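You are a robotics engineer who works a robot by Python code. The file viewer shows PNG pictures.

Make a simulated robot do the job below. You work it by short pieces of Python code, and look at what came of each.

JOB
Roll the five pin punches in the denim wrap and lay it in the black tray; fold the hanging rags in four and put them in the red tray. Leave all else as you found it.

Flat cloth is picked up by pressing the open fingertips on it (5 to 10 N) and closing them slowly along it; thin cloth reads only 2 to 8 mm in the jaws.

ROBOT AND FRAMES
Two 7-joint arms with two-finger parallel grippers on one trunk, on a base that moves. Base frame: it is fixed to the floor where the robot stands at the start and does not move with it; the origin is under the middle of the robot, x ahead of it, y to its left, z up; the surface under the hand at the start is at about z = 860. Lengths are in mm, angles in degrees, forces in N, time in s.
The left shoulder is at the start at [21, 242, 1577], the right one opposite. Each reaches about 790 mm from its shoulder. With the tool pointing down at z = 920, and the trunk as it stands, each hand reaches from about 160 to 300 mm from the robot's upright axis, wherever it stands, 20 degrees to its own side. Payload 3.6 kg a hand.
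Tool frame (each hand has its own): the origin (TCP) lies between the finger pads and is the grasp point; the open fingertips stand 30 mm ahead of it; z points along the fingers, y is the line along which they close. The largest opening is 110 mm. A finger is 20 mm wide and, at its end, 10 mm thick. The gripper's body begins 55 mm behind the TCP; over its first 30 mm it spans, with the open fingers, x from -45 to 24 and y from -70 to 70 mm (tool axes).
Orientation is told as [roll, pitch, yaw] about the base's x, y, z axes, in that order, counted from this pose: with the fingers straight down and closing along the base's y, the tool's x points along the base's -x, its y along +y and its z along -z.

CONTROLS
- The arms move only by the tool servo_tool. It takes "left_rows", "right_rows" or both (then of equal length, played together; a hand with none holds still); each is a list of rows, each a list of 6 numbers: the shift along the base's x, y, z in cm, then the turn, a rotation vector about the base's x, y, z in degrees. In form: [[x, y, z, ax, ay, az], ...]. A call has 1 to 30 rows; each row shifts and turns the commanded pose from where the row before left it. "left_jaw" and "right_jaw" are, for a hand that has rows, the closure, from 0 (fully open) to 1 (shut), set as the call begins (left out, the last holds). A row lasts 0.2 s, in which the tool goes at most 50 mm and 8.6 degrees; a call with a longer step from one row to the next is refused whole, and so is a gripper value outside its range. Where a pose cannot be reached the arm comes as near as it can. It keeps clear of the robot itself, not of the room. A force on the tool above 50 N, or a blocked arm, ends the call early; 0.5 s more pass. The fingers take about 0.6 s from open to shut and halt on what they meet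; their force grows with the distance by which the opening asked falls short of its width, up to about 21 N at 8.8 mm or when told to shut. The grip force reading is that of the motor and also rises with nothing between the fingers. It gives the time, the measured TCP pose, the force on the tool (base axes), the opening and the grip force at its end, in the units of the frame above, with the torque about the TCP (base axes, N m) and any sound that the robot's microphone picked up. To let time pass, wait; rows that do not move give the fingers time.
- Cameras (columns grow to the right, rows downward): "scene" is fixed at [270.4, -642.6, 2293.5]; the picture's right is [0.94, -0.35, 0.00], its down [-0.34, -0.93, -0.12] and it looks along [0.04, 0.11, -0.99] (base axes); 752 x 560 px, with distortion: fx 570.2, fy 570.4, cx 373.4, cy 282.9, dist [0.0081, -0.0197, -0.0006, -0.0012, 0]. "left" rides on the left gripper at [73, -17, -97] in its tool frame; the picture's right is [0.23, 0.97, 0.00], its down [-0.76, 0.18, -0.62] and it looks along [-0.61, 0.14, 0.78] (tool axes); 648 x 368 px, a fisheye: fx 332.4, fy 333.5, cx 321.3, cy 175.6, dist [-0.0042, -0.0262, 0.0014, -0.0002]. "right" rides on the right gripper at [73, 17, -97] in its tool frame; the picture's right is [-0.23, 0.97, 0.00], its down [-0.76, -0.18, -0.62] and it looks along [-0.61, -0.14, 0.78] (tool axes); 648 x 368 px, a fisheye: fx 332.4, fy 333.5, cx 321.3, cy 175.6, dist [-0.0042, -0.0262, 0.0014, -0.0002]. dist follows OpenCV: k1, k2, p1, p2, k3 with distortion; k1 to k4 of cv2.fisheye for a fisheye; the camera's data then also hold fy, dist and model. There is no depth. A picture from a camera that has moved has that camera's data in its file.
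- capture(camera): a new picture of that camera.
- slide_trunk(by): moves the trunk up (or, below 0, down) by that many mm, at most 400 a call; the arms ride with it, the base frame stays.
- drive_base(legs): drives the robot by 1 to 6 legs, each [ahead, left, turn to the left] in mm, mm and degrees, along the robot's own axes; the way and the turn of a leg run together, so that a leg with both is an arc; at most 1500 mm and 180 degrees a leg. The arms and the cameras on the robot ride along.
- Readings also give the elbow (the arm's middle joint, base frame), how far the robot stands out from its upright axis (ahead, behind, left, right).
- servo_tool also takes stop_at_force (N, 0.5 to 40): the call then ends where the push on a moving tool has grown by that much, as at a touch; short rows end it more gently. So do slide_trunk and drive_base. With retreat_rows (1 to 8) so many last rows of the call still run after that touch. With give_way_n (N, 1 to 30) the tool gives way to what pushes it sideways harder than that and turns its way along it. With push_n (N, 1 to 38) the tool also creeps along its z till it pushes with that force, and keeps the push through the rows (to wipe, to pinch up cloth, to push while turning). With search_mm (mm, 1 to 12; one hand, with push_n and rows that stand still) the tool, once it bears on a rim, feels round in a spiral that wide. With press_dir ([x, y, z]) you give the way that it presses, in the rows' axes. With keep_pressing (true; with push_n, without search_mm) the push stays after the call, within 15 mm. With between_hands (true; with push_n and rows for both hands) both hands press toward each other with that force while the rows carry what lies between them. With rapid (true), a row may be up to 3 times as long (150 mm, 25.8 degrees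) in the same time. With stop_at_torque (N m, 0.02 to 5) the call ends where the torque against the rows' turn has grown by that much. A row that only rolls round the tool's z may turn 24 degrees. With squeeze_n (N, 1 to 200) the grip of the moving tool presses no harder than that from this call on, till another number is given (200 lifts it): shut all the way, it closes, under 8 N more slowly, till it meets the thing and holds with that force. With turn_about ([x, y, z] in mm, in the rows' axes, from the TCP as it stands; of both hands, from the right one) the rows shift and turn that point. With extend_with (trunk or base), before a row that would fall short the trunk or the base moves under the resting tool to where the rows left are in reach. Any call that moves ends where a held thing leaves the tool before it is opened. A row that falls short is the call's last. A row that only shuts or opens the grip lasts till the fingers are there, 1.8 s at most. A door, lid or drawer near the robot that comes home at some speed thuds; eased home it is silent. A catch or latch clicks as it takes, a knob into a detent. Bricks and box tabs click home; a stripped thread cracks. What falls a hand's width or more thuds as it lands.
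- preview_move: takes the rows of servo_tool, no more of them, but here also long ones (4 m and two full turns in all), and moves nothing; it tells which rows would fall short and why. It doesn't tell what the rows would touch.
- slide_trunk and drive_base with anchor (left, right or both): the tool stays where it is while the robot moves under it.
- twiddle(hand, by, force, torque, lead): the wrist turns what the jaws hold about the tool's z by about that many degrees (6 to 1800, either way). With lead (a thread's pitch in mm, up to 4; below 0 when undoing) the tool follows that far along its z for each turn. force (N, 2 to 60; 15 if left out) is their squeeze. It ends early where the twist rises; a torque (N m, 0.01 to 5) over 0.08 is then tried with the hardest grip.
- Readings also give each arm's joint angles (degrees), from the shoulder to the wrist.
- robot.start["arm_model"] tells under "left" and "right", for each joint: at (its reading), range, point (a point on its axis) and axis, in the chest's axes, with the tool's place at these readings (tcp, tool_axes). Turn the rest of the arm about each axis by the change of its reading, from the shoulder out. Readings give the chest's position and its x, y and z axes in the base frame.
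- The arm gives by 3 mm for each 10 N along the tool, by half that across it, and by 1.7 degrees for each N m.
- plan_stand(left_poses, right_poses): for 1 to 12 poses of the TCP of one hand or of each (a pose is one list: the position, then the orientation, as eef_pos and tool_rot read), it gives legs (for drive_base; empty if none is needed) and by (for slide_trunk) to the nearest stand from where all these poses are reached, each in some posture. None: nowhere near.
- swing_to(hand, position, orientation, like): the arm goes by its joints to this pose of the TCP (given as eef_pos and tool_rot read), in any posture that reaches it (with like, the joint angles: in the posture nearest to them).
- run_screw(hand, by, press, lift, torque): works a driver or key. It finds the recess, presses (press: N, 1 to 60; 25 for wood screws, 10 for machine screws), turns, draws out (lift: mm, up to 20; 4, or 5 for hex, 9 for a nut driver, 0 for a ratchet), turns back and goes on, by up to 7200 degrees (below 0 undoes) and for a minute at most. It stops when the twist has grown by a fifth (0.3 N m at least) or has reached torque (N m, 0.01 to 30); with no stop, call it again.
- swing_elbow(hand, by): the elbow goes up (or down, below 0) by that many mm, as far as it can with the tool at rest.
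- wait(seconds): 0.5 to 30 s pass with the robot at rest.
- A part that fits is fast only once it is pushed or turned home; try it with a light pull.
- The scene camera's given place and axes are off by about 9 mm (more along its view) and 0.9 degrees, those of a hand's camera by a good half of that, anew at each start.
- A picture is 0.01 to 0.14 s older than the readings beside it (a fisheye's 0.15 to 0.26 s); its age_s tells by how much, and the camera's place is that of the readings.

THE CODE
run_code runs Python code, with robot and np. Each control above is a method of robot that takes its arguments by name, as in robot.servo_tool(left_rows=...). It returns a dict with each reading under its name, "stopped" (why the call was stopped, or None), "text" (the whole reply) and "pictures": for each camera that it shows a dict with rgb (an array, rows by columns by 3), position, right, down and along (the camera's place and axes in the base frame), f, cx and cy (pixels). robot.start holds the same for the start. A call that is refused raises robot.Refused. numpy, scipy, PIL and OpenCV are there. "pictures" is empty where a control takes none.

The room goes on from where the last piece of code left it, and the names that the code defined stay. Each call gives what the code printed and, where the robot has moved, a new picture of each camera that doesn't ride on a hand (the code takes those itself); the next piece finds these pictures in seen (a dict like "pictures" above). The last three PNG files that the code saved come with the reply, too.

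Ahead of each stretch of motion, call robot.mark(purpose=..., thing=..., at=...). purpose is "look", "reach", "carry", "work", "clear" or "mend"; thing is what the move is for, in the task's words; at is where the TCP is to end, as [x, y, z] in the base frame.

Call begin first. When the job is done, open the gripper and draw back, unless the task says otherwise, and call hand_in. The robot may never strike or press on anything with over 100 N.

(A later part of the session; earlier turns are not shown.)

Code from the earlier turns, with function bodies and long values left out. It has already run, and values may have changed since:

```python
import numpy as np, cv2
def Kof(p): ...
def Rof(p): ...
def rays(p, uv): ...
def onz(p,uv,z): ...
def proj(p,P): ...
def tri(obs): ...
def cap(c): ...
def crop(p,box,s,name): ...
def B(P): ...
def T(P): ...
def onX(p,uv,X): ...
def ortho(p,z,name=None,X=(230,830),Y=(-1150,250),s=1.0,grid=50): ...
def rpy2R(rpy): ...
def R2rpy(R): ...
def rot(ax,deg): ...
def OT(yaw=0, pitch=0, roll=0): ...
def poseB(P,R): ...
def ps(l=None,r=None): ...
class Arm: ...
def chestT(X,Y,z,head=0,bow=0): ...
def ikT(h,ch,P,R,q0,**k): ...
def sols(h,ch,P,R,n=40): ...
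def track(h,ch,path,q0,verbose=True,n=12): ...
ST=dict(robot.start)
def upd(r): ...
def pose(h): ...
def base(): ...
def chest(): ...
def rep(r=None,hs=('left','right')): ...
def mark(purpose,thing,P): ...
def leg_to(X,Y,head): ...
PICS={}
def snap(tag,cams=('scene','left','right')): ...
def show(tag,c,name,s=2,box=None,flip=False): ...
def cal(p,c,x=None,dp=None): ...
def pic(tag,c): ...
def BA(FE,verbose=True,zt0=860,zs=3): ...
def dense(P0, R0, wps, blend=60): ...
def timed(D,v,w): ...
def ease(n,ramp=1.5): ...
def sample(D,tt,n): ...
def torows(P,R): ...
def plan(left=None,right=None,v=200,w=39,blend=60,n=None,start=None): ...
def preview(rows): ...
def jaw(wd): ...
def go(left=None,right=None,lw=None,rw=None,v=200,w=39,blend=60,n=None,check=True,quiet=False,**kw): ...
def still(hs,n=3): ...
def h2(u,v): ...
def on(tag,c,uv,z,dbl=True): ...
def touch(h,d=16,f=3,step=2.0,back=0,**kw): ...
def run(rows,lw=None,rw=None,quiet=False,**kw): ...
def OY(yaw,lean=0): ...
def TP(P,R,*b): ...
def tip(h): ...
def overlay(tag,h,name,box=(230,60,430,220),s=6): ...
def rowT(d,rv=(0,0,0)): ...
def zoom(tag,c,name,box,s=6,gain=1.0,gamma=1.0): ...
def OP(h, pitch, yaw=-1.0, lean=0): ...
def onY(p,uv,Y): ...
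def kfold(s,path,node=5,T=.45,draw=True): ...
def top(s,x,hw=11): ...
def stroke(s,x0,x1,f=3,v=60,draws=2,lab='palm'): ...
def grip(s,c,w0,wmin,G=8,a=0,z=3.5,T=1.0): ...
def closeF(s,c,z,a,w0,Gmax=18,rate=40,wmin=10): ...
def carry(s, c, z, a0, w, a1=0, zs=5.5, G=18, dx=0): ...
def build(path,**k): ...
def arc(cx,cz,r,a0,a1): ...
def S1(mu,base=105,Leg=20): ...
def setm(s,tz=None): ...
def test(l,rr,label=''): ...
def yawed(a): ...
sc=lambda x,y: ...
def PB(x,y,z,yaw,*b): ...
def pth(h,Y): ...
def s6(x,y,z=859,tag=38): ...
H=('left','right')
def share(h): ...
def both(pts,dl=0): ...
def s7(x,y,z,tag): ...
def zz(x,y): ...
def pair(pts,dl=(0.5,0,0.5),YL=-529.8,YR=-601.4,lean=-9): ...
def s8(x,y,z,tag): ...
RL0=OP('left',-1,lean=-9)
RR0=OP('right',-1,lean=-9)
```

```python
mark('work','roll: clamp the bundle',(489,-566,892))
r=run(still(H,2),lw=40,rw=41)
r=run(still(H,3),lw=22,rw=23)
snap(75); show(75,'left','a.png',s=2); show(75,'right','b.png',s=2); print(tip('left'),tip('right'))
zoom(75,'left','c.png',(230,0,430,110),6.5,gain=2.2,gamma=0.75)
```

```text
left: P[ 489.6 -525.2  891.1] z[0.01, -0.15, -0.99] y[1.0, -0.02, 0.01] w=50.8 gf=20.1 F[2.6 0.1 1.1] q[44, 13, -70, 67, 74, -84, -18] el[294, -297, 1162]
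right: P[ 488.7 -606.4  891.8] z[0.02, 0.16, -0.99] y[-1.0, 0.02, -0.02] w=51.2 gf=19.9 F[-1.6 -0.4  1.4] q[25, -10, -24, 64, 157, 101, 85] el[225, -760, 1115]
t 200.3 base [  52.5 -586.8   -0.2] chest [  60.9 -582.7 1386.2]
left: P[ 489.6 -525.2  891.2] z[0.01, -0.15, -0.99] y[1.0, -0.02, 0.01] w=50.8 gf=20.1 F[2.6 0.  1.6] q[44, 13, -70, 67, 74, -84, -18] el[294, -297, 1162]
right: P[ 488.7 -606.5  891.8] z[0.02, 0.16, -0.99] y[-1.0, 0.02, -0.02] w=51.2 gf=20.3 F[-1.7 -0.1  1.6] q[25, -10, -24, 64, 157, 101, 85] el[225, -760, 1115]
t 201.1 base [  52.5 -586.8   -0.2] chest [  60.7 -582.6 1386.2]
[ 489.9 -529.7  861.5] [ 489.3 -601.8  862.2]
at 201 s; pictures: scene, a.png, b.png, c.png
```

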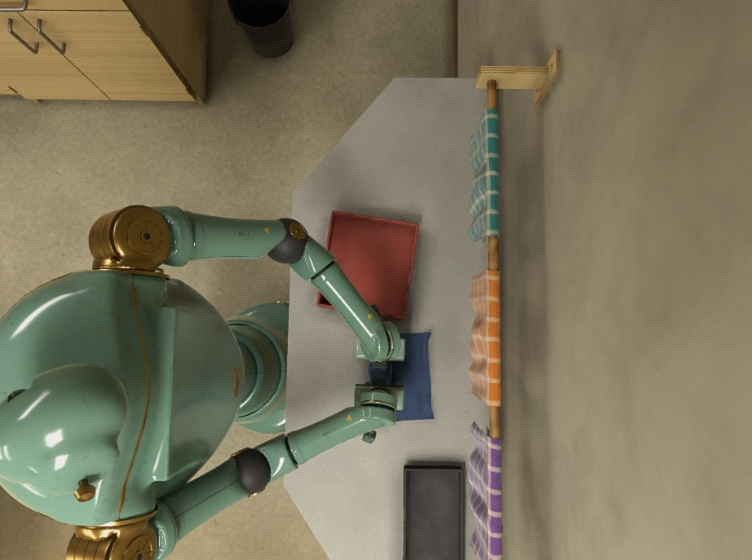

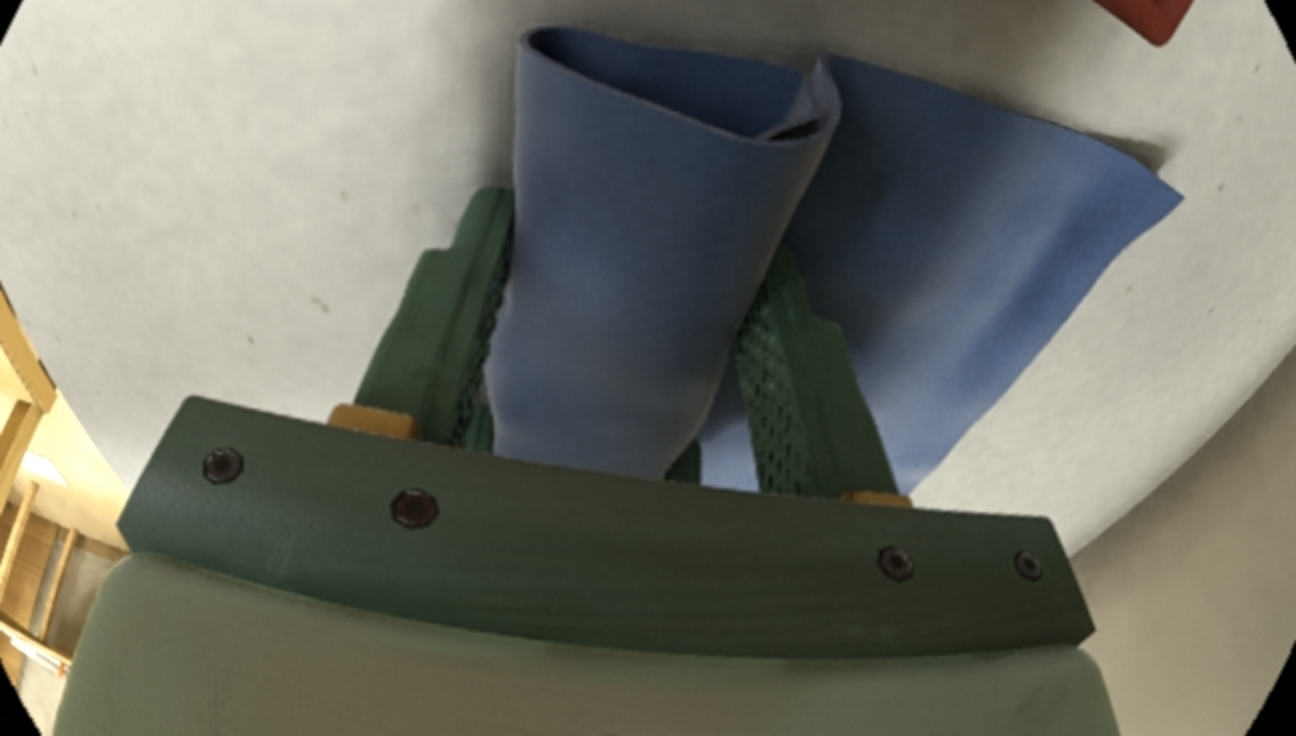

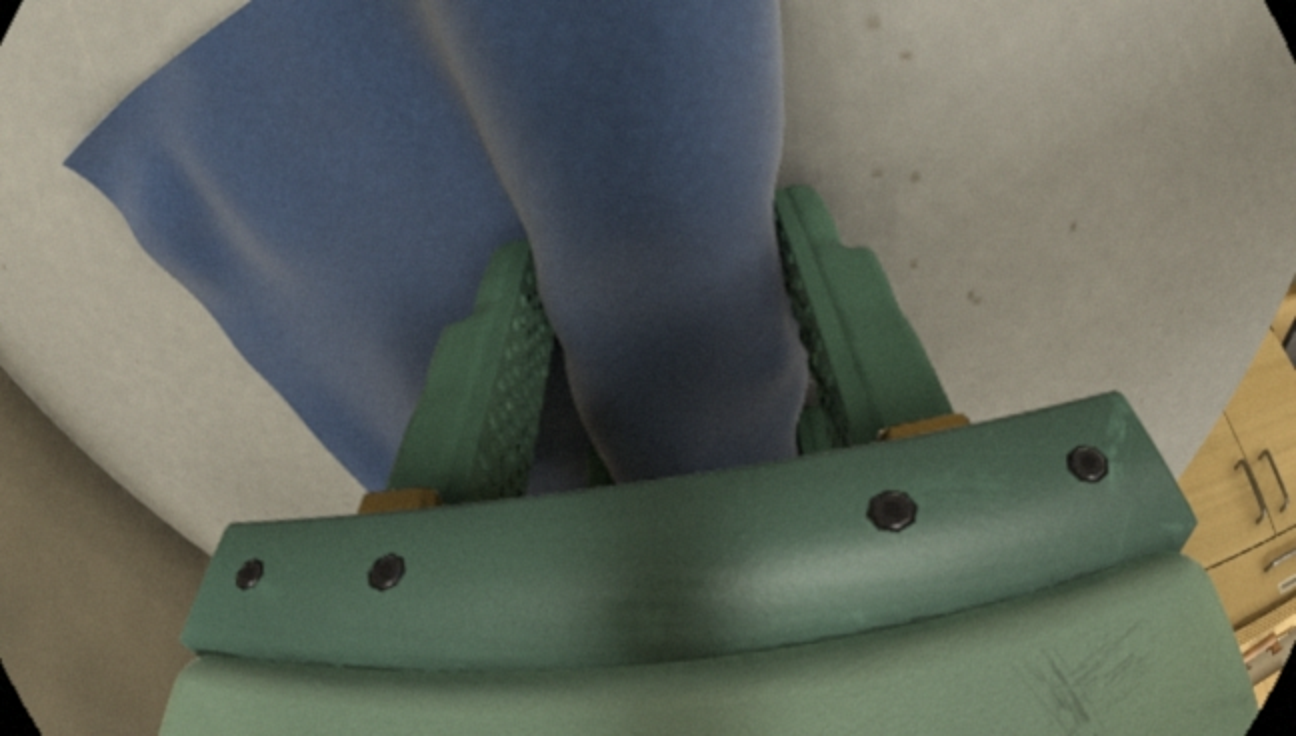

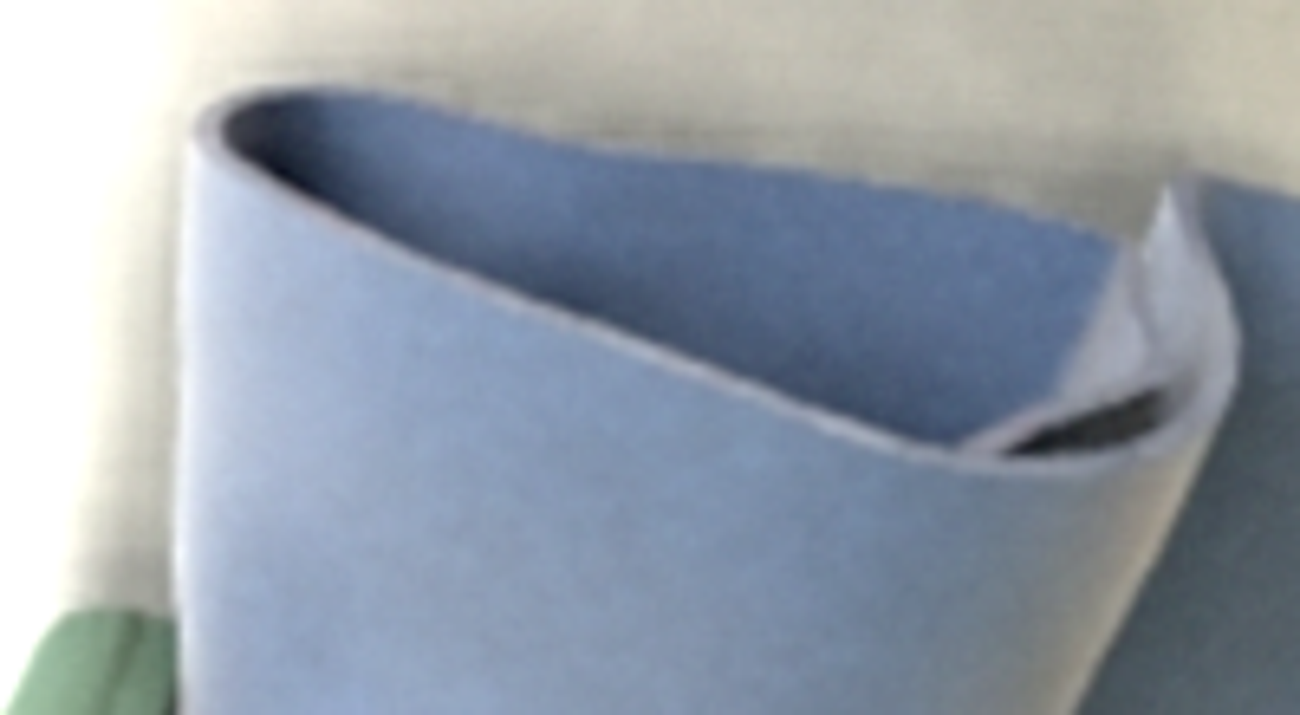

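```python
mark('work','roll: lift the bundle to carry it over its own tail',(489,-566,900))
r=run({h:[rowT((0,0,1.2))]*7+[[0]*6]*2 for h in H})
print([T(np.array(ST[h+'_mean force'])) for h in H])
snap(76); show(76,'left','a.png',s=2); show(76,'right','b.png',s=2); print(tip('left'),tip('right'))
zoom(76,'left','c.png',(230,0,430,110),6.5,gain=2.2,gamma=0.75)
```

```text
left: P[ 489.5 -525.5  898.7] z[0.01, -0.15, -0.99] y[1.0, -0.02, 0.01] w=50.8 gf=20.2 F[ 2.1  0.3 -2.8] q[44, 13, -69, 68, 75, -85, -17] el[295, -295, 1163]
right: P[ 488.8 -607.   898.8] z[0.01, 0.16, -0.99] y[-1.0, 0.02, -0.01] w=50.8 gf=19.7 F[-2.4  0.1 -3.3] q[25, -9, -24, 65, 157, 103, 84] el[225, -761, 1115]
t 203.0 base [  52.5 -586.8   -0.2] chest [  61.4 -582.4 1386.4]
[array([ 2.1,  0.2, -2.7]), array([-2.4,  0. , -3.4])]
[ 489.8 -529.9  869. ] [ 489.2 -602.2  869.2]
at 203 s; pictures: scene, a.png, b.png, c.png
```

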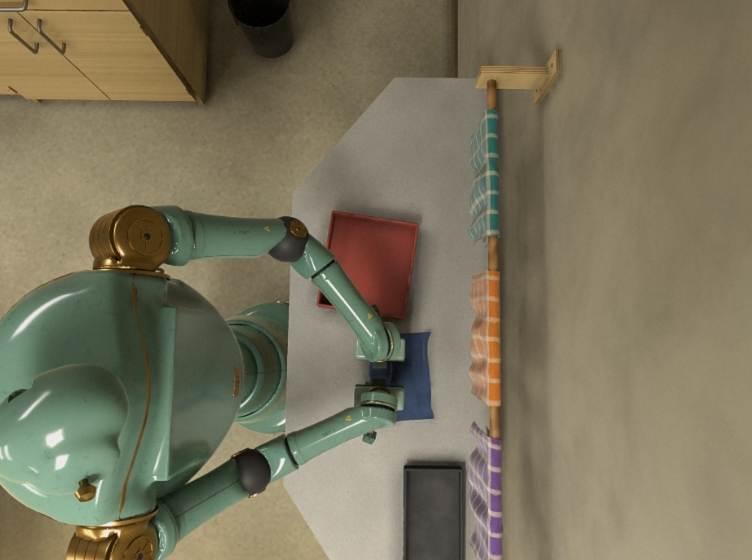

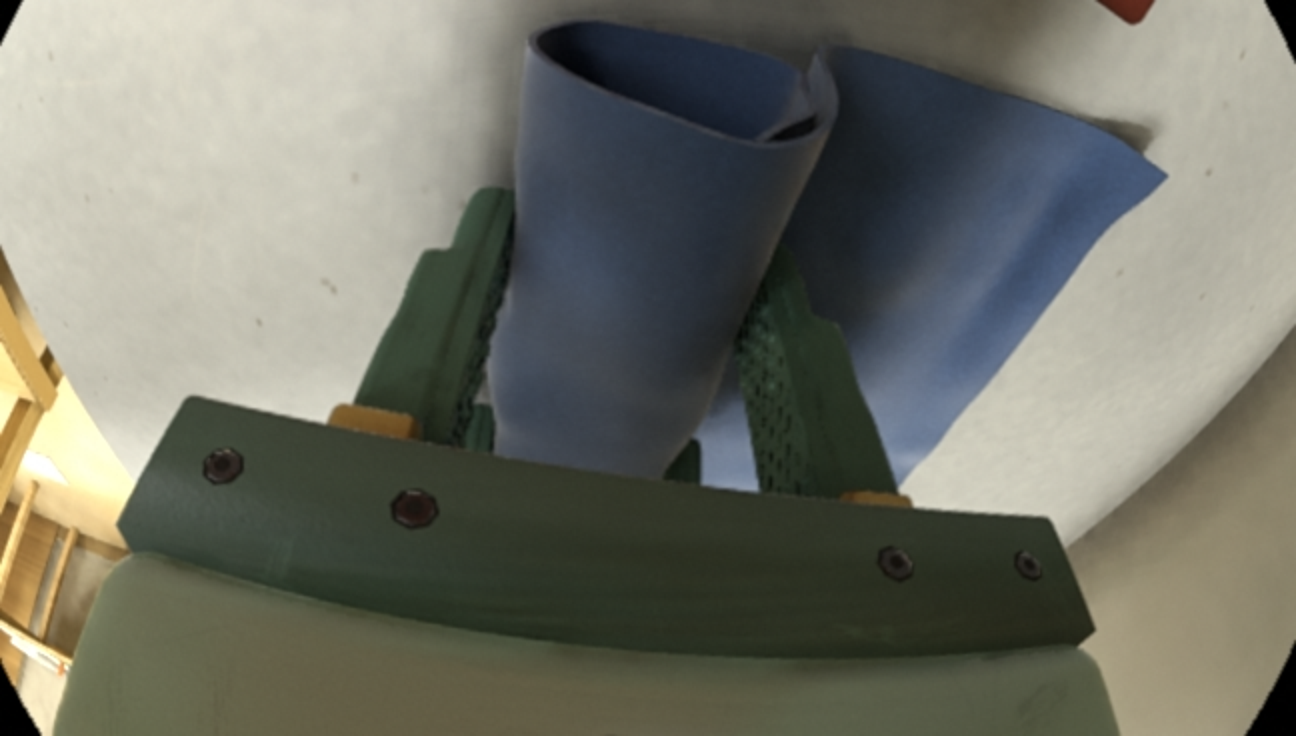

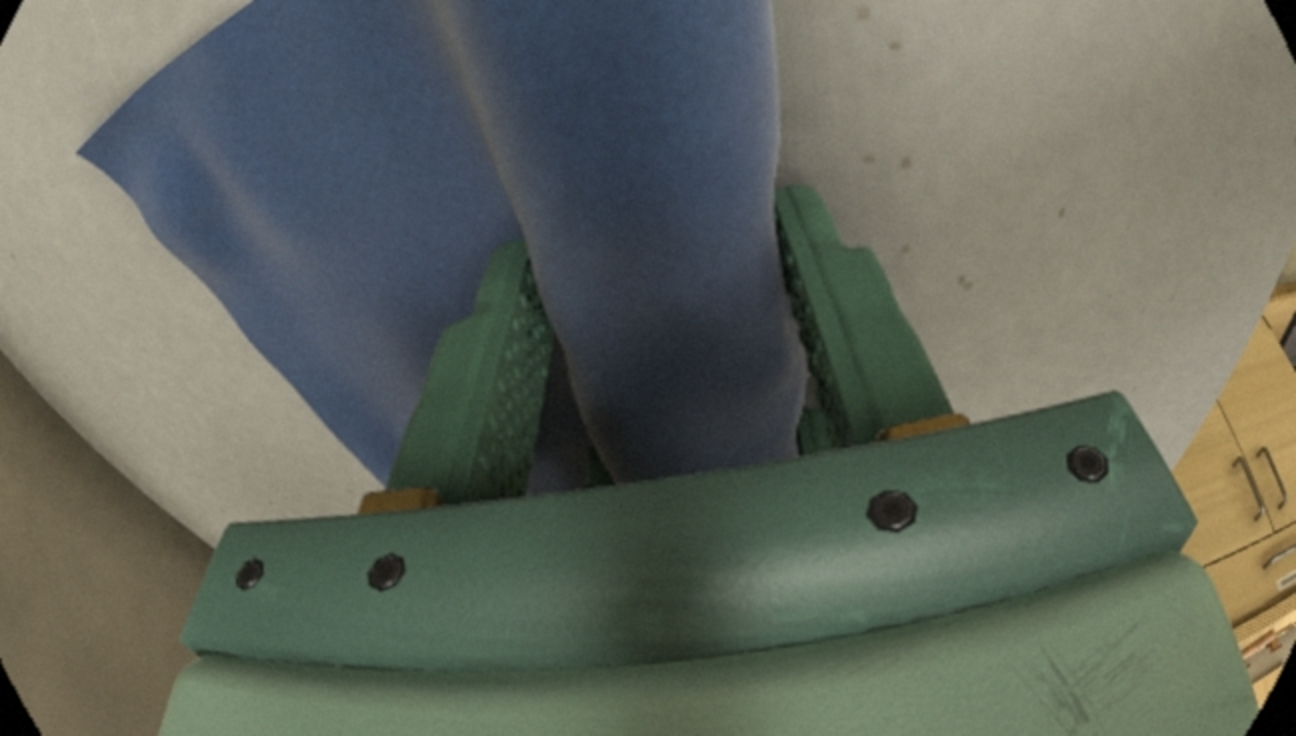

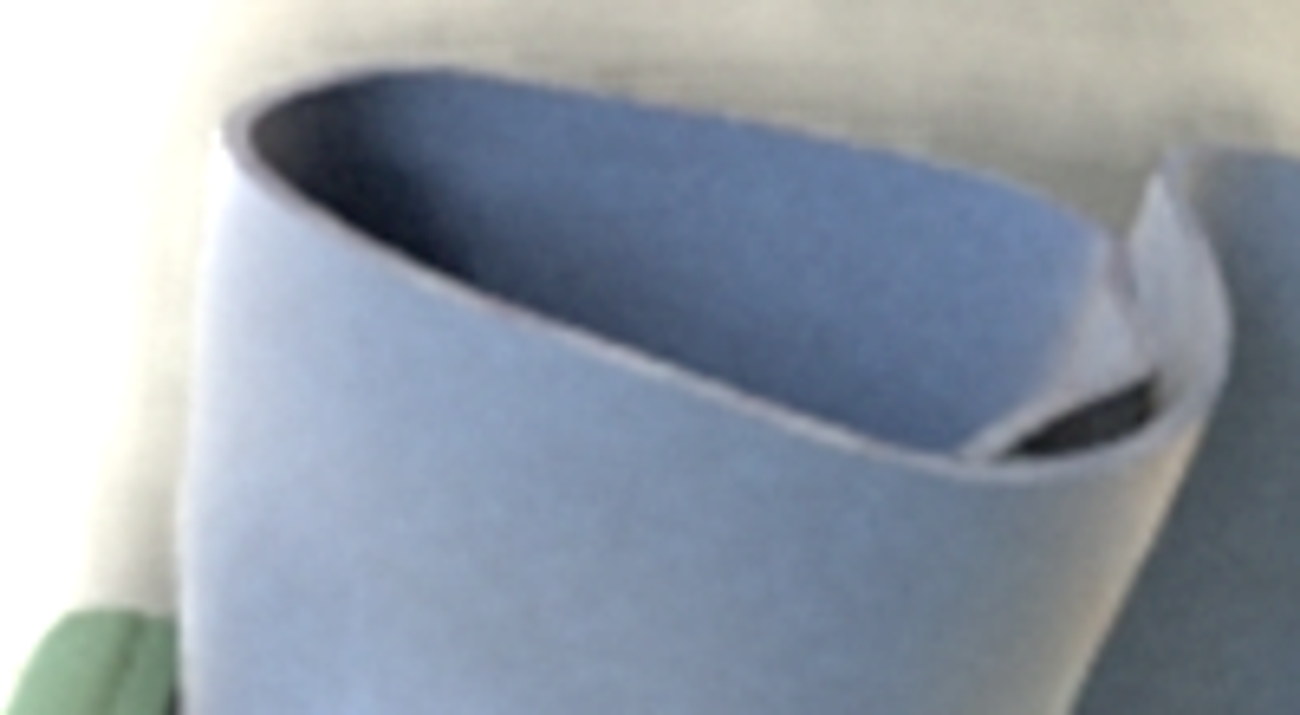

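```python
zoom(65,'scene','a.png',(440,230,540,560),3.2)
zoom(65,'left','b.png',(500,140,648,368),5)
zoom(65,'right','c.png',(0,170,130,368),5)
print(sorted(set(k[0] for k in PICS)))
```

```text
Traceback (most recent call last):
  File "code114", line 4, in <module>
    print(sorted(set(k[0] for k in PICS)))
          ~~~~~~^^^^^^^^^^^^^^^^^^^^^^^^^
TypeError: '<' not supported between instances of 'str' and 'int'
at 203 s; pictures: a.png, b.png, c.png
```

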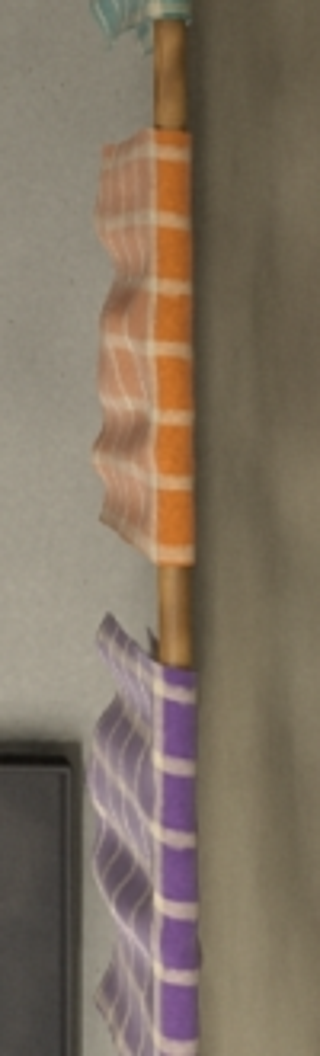

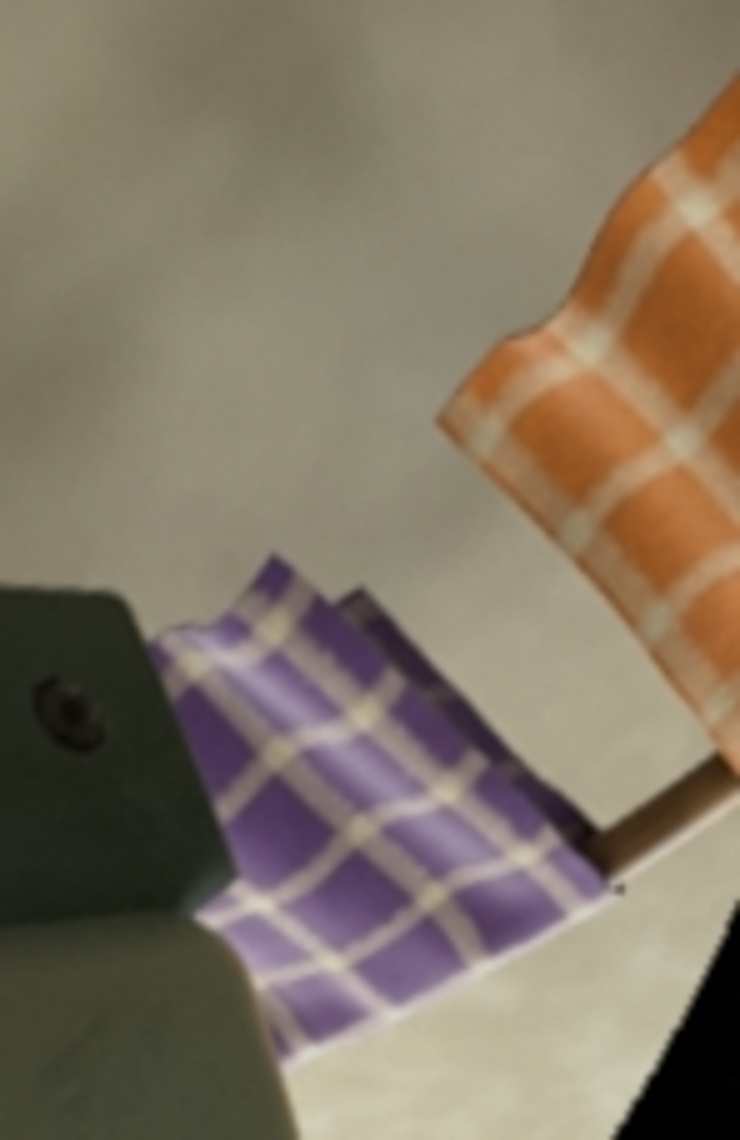

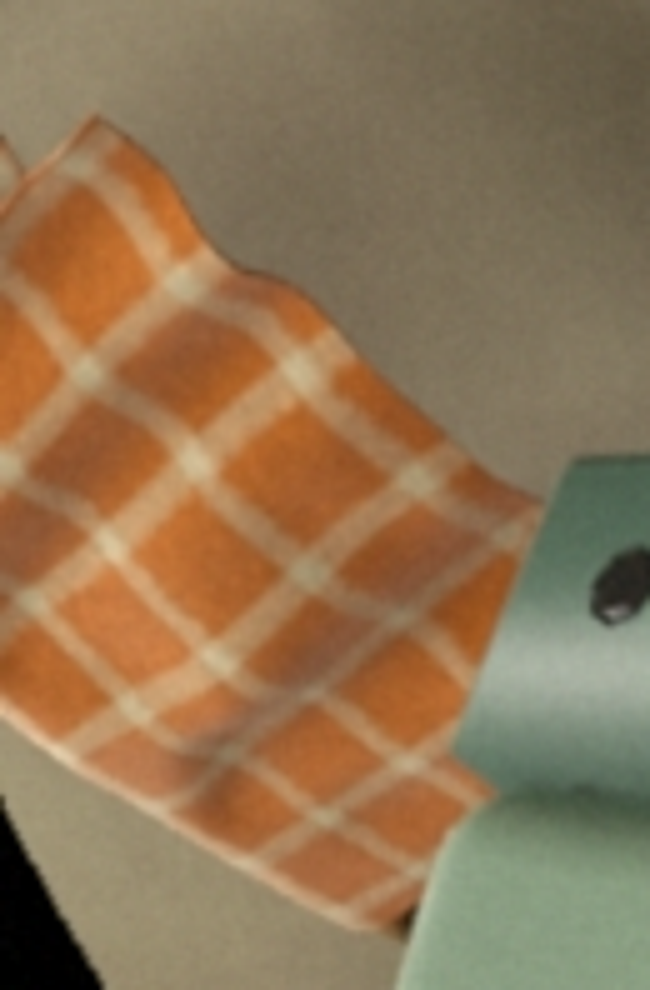

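```python
S_=lambda x,y:(pic(65,'scene'),(440+x/3.2-0.5,230+y/3.2-0.5))
L_=lambda x,y:(pic(65,'left'),(500+x/5-0.5,140+y/5-0.5))
R_=lambda x,y:(pic(65,'right'),(x/5-0.5,170+y/5-0.5))
def t3(*o):
    X,e=tri(list(o)); return T(X).round(0).tolist(),e
print('orange right corner',t3(S_(99,518),L_(436,420)),t3(S_(99,518),R_(96,115)),t3(L_(436,420),R_(96,115)))
print('purple left corner',t3(S_(110,612),L_(274,552)))
print('purple back corner',t3(S_(151,626),L_(361,587)))
print('purple at rail',t3(S_(160,664),L_(612,888)))
print('orange at rail',t3(S_(160,564),L_(738,780)))
```

```text
orange right corner ([672.0, -597.0, 1105.0], [2.4, 2.4]) ([674.0, -597.0, 1103.0], [2.2, 2.2]) ([673.0, -599.0, 1104.0], [1.4, 1.4])
purple left corner ([679.0, -655.0, 1107.0], [1.8, 1.8])
purple back corner ([698.0, -659.0, 1142.0], [2.5, 2.5])
purple at rail ([678.0, -661.0, 1272.0], [1.5, 1.5])
orange at rail ([680.0, -609.0, 1266.0], [2.5, 2.5])
at 203 s; pictures: none, as the robot has not moved
```

```python
mark('carry','roll of punches to the black tray',(460,-566,1030))
W=pair([(485,895,-1),(468,950,-1),(460,1000,-1)],dl=(0.6,0,-0.2),YL=-529.9,YR=-602.2)
rows=plan(**W,v=80,blend=30); print(len(rows['left']),preview(rows))
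r=run({h:rows[h]+[[0]*6]*2 for h in H})
print([T(np.array(ST[h+'_mean force'])) for h in H])
snap(77); show(77,'left','a.png',s=2); show(77,'right','b.png',s=2); print(tip('left'),tip('right'))
```

```text
10 every row is in reach
left: P[ 460.6 -525.4 1030.7] z[0.01, -0.15, -0.99] y[1.0, -0.01, 0.01] w=50.8 gf=21.1 F[ 1.   2.1 -2.9] q[52, 23, -70, 97, 92, -107, 9] el[316, -244, 1204]
right: P[ 459.1 -607.1 1030.5] z[0.02, 0.15, -0.99] y[-1.0, 0.02, -0.02] w=50.8 gf=19.9 F[-1.3 -1.9 -3.6] q[26, -3, -32, 95, 142, 143, 73] el[233, -790, 1113]
t 206.1 base [  52.5 -586.8   -0.2] chest [  61.4 -582.3 1385.9]
[array([ 1. ,  0.6, -2.8]), array([-1.1, -0.4, -3.5])]
[ 460.9 -530.1 1001.1] [ 459.7 -602.5 1000.9]
at 206 s; pictures: scene, a.png, b.png
```

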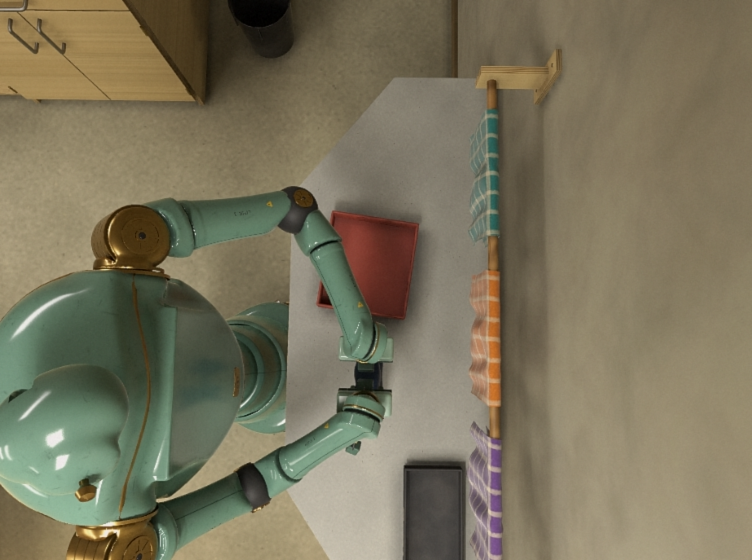

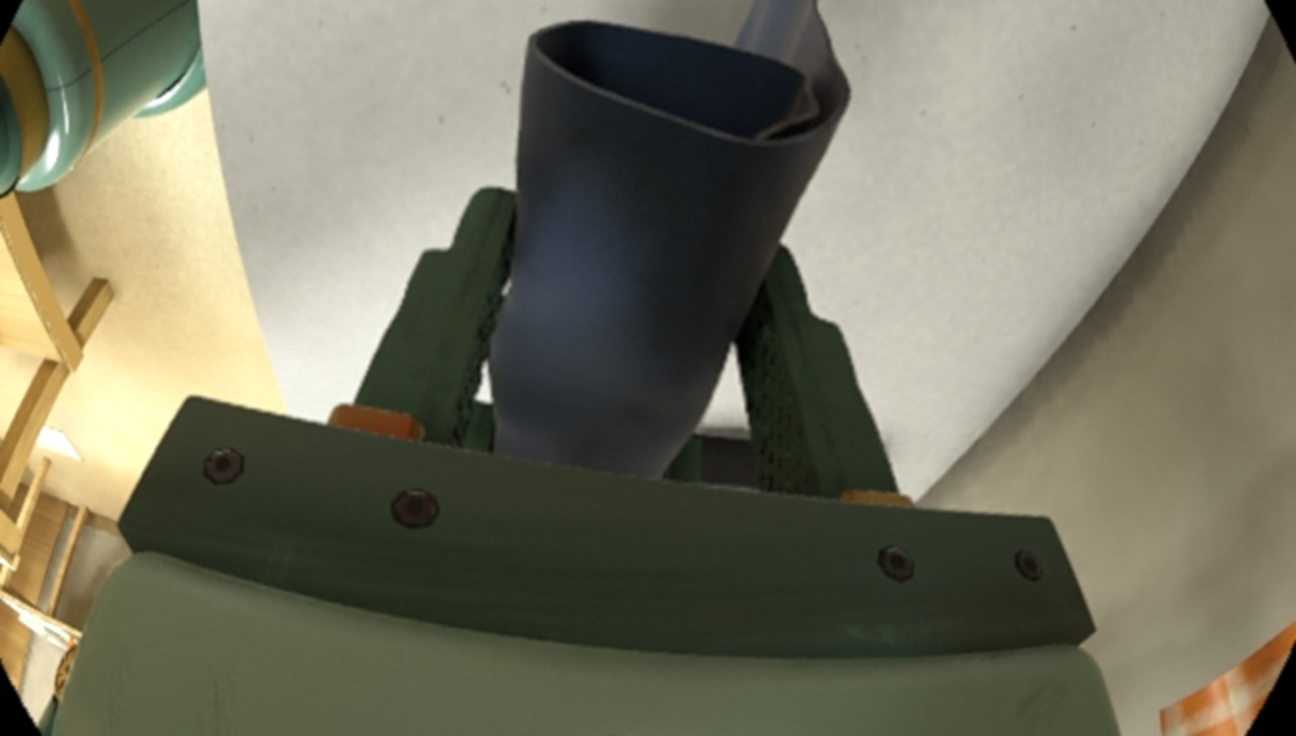

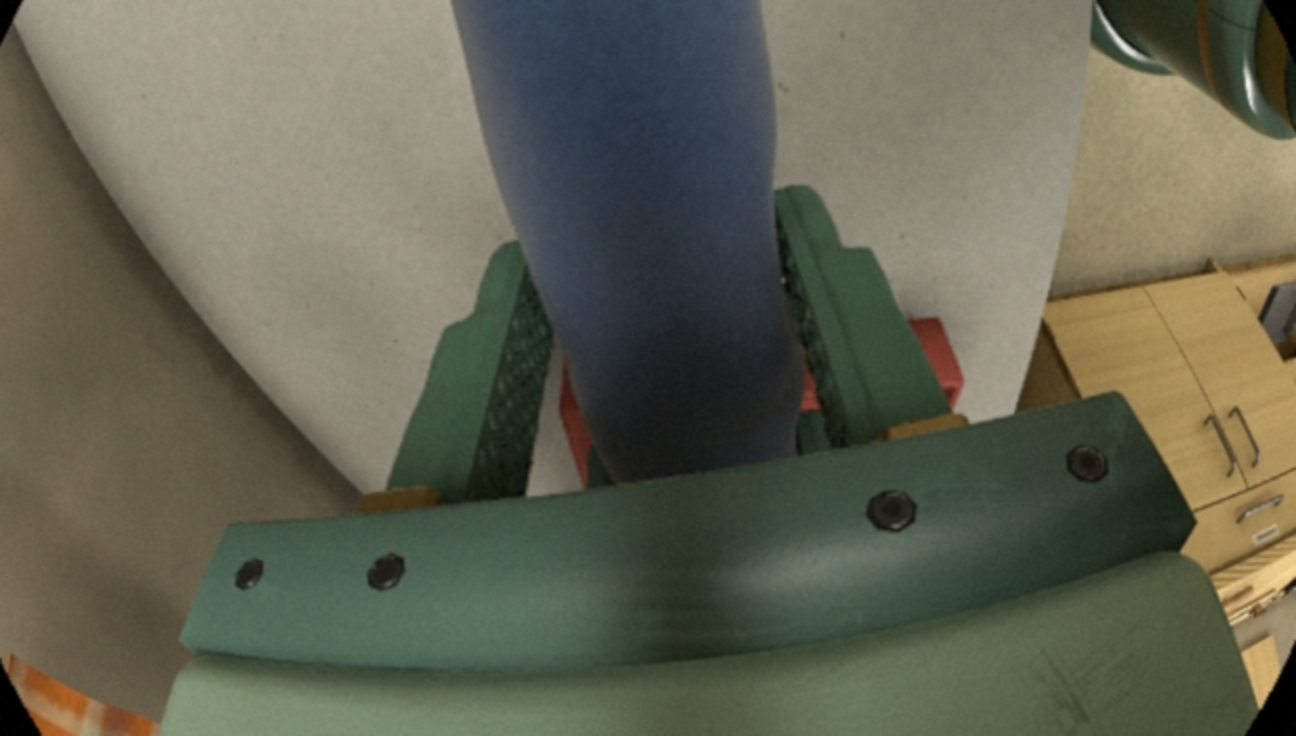

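```python
ks=[k for k in PICS if k[1]!='scene']
out=[]
for k in ks:
    p=PICS[k]; pos=T(np.array(p['position'])); al=T(np.array(p['along']))
    if pos[0]<330 or al[2]>-0.6: out.append(k); print(k,pos.round(0),al.round(2))
```

```text
(0, 'left') [ 268.   56. 1201.] [ 0.5  0.3 -0.8]
(0, 'right') [ 167. -558. 1176.] [ 0.6  0.1 -0.8]
(1, 'left') [ 254. -516. 1201.] [ 0.6 -0.  -0.8]
(1, 'right') [-187. -953. 1175.] [ 0.6 -0.3 -0.8]
(2, 'right') [ -96. -949. 1175.] [ 0.6 -0.3 -0.8]
(3, 'right') [ -94. -949. 1101.] [ 0.6 -0.3 -0.8]
(22, 'left') [ 408. -408.  997.] [ 0.1 -0.8 -0.5]
(22, 'right') [ 432. -723.  942.] [ 0.2  0.9 -0.3]
(23, 'left') [ 407. -408.  997.] [ 0.1 -0.8 -0.5]
(23, 'right') [ 470. -723.  941.] [ 0.1  0.9 -0.3]
(24, 'left') [ 405. -463.  968.] [ 0.1 -0.8 -0.5]
(24, 'right') [ 469. -723.  941.] [ 0.2  0.9 -0.3]
(25, 'left') [ 390. -464.  968.] [ 0.1 -0.8 -0.5]
(25, 'right') [ 470. -723.  941.] [ 0.2  0.9 -0.3]
(26, 'left') [ 410. -450.  956.] [ 0.1 -0.8 -0.5]
(26, 'right') [ 469. -723.  941.] [ 0.2  0.9 -0.3]
(27, 'left') [ 411. -450.  956.] [ 0.1 -0.8 -0.5]
(27, 'right') [ 469. -723.  941.] [ 0.2  0.9 -0.3]
(28, 'left') [ 449. -449.  958.] [ 0.1 -0.8 -0.5]
(28, 'right') [ 509. -724.  940.] [ 0.2  0.9 -0.3]
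(29, 'left') [ 467. -481.  958.] [ 0.1 -0.8 -0.5]
(29, 'right') [ 527. -724.  941.] [ 0.2  0.9 -0.3]
(30, 'left') [ 446. -490.  959.] [ 0.3 -0.8 -0.5]
(30, 'right') [ 527. -724.  941.] [ 0.2  0.9 -0.3]
(31, 'left') [ 534. -447.  992.] [-0.  -0.8 -0.5]
(31, 'right') [ 527. -724.  941.] [ 0.2  0.9 -0.3]
(32, 'left') [ 516. -449.  971.] [ 0.1 -0.8 -0.5]
(32, 'right') [ 528. -724.  941.] [ 0.2  0.9 -0.3]
(33, 'left') [ 517. -448.  971.] [ 0.1 -0.8 -0.5]
(33, 'right') [ 517. -823.  977.] [ 0.2  0.9 -0.3]
(34, 'left') [ 517. -449.  972.] [ 0.1 -0.8 -0.5]
(34, 'right') [ 517. -823.  977.] [ 0.2  0.9 -0.3]
(35, 'left') [ 517. -449.  972.] [ 0.1 -0.8 -0.5]
(36, 'right') [ 517. -823.  977.] [ 0.2  0.9 -0.3]
(37, 'right') [ 517. -823.  977.] [ 0.2  0.9 -0.3]
(38, 'right') [ 537. -860. 1048.] [ 0.   1.  -0.3]
(39, 'left') [ 319. -441. 1015.] [ 0.1 -0.6 -0.8]
(39, 'right') [ 317. -719. 1016.] [ 0.1  0.6 -0.8]
(41, 'right') [ 324. -718.  988.] [ 0.1  0.6 -0.8]
(42, 'right') [ 328. -718.  988.] [ 0.1  0.6 -0.8]
(65, 'left') [ 382. -436.  935.] [ 0.6 -0.7 -0.3]
(65, 'right') [ 381. -692.  936.] [ 0.6  0.7 -0.3]
(66, 'right') [ 381. -692.  936.] [ 0.6  0.7 -0.3]
(67, 'right') [ 381. -692.  936.] [ 0.6  0.7 -0.3]
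(68, 'right') [ 385. -693.  941.] [ 0.6  0.7 -0.3]
(69, 'right') [ 465. -773. 1000.] [ 0.2  0.8 -0.5]
at 206 s; pictures: none, as the robot has not moved
```

```python
show(1,'right','a.png',s=2); show(3,'right','b.png',s=2); show(0,'right','c.png',s=2)
```

```text
at 206 s; pictures: a.png, b.png, c.png
```

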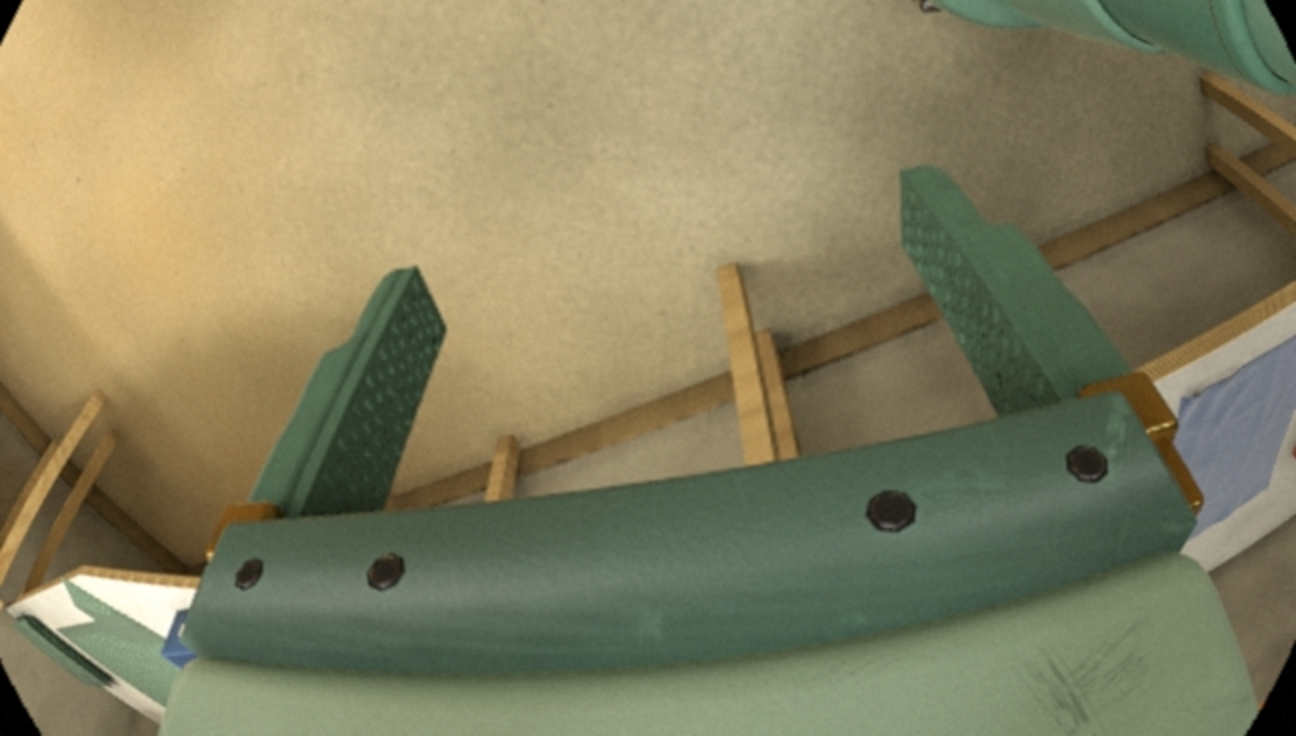

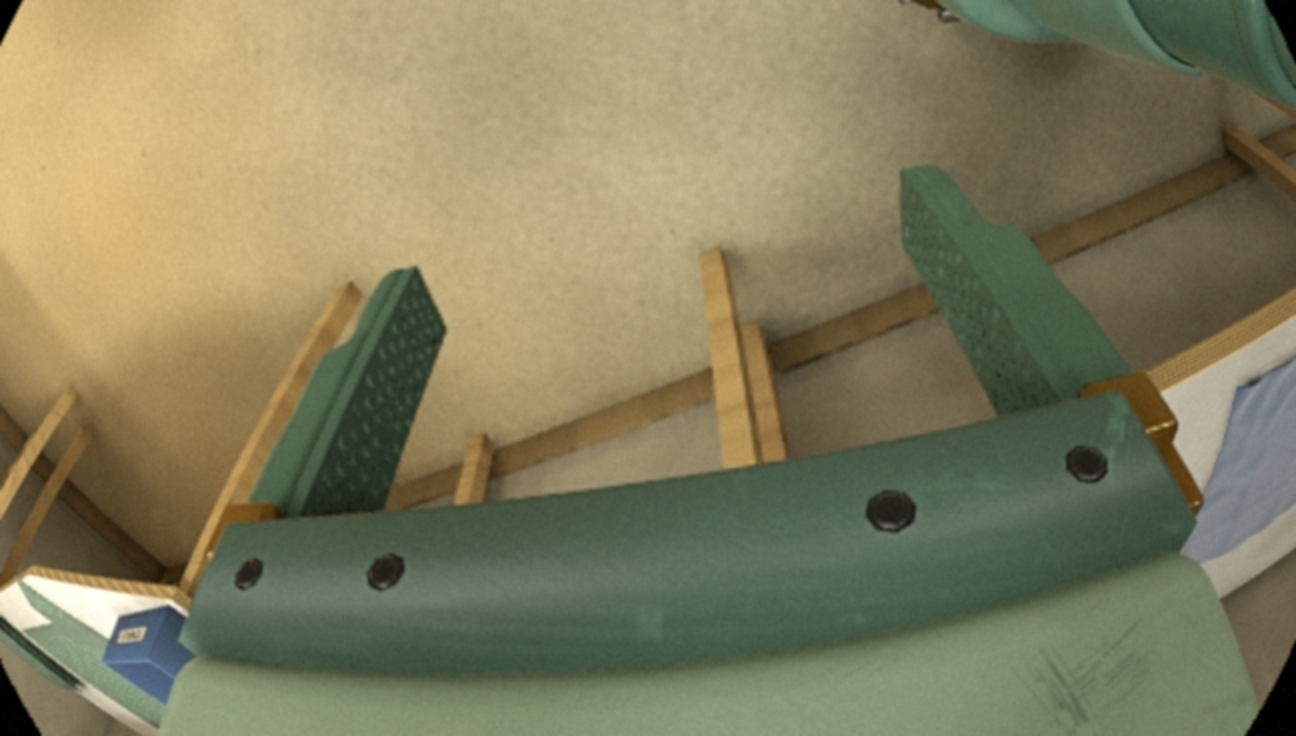

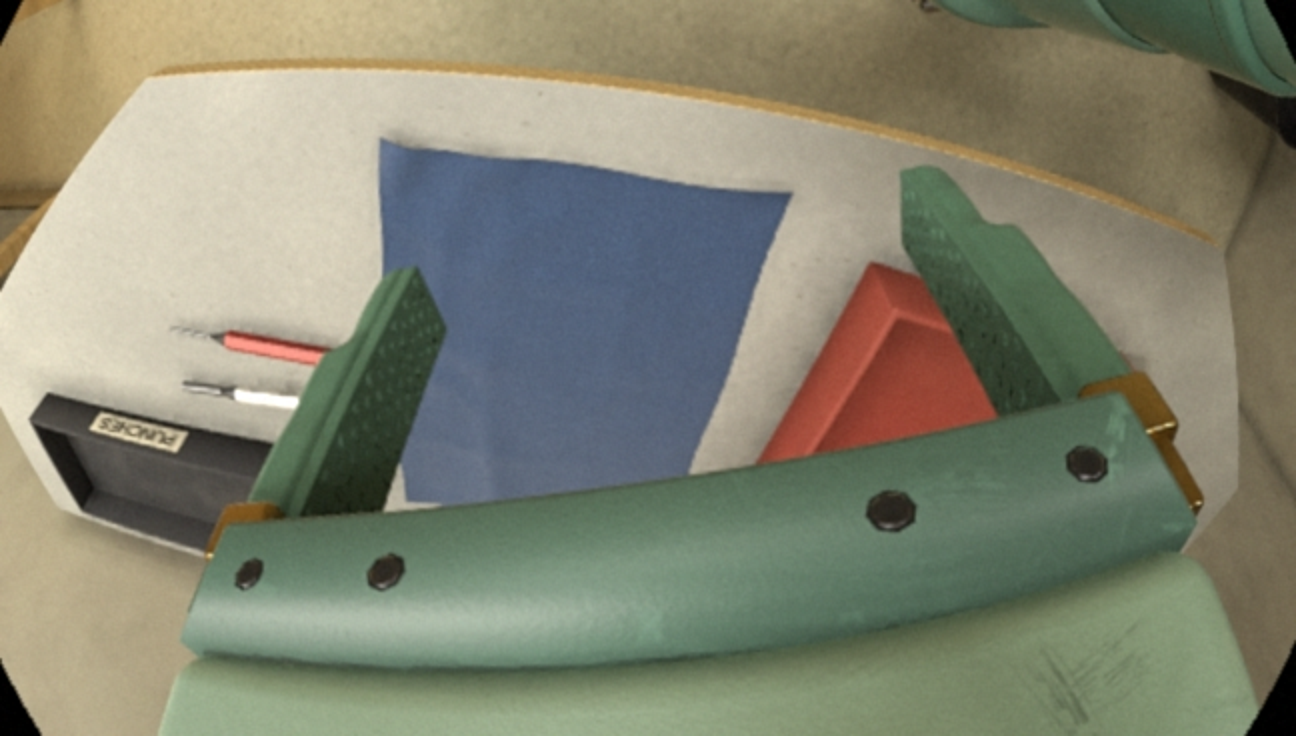

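```python
print(on(3,'right',[(712,250),(750,325),(352,284),(478,436),(72,390)],0).round(0))
print(on(0,'right',[(47,394),(30,418)],892).round(0))
ch=chestT(105,-945,1386,0,1.5)
for h,Y,q in (('left',-892,ST['left_joint angles']),('right',-964,ST['right_joint angles'])):
    track(h,ch,[TP(p_,OP(h,a,lean=-9))[:2] for p_,a in (((512,Y,1000),-1),((555,Y,960),-1),((640,Y,872),-14),((650,Y,890),-14),((575,Y,876),-14))],np.array(q))
```

```text
[[  514. -1133.     0.]
 [  711. -1136.     0.]
 [  229. -1821.     0.]
 [  715. -1839.     0.]
 [  -33. -3044.     0.]]
[[  507. -1027.   892.]
 [  548. -1083.   892.]]
[ 511.6 -887.3 1029.6] q [  52   23  -69   96   91 -106    7] elbow [ 362 -608 1204] err 0.1
[ 554.6 -887.3  989.6] q [ 51  17 -67  79  86 -99  -7] elbow [ 365 -637 1195] err 0.1
[ 632.9 -887.2  900.8] q [ 50   5 -68  46  64 -66 -34] elbow [ 365 -702 1185] err 0.0
[ 642.9 -887.2  918.8] q [ 51   5 -67  47  66 -69 -33] elbow [ 372 -701 1193] err 0.0
[ 567.9 -887.2  904.8] q [ 43  15 -70  72  60 -75 -17] elbow [ 336 -648 1161] err 0.1
[ 511.4 -968.7 1029.6] q [ 27  -4 -31  92 142 142  73] elbow [  281 -1147  1117] err 0.0
[ 554.4 -968.7  989.6] q [ 29 -11 -22  76 145 125  74] elbow [  291 -1117  1129] err 0.1
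[ 632.8 -968.6  900.8] q [ 38 -18  -7  40 154  74  86] elbow [  325 -1089  1165] err 0.0
[ 642.8 -968.6  918.8] q [ 40 -17  -8  41 154  77  85] elbow [  332 -1089  1171] err 0.0
[ 567.8 -968.6  904.8] q [ 21 -16 -14  67 148  88  82] elbow [  250 -1094  1114] err 0.2
at 206 s; pictures: none, as the robot has not moved
```

```python
mark('carry','roll of punches to the black tray',(508,-924,1030))
r=upd(robot.drive_base(legs=[leg_to(100,-944,0)])); rep(r)
snap(78); show(78,'left','a.png',s=2); show(78,'right','b.png',s=2); print(tip('left'),tip('right'))
```

```text
STOPPED: stopped in leg 1: the held thing left the tool; the commanded pose is now the measured one
left: P[ 491.  -753.1 1030.7] z[0.01, -0.16, -0.99] y[1.0, -0.02, 0.01] w=21.8 gf=0.0 F[-0.2  0.2  0.3] q[52, 23, -70, 97, 92, -106, 8] el[348, -472, 1204]
right: P[ 491.2 -834.2 1032.1] z[0.02, 0.16, -0.99] y[-1.0, 0.02, -0.02] w=23.4 gf=0.0 F[0.1 0.1 0. ] q[26, -3, -32, 95, 142, 144, 73] el[265, -1017, 1114]
t 215.7 base [  81.6 -808.9    0.1] chest [  92.9 -809.4 1385.9]
[ 491.2 -757.8 1001.1] [ 491.9 -829.5 1002.5]
at 216 s; pictures: scene, a.png, b.png
```

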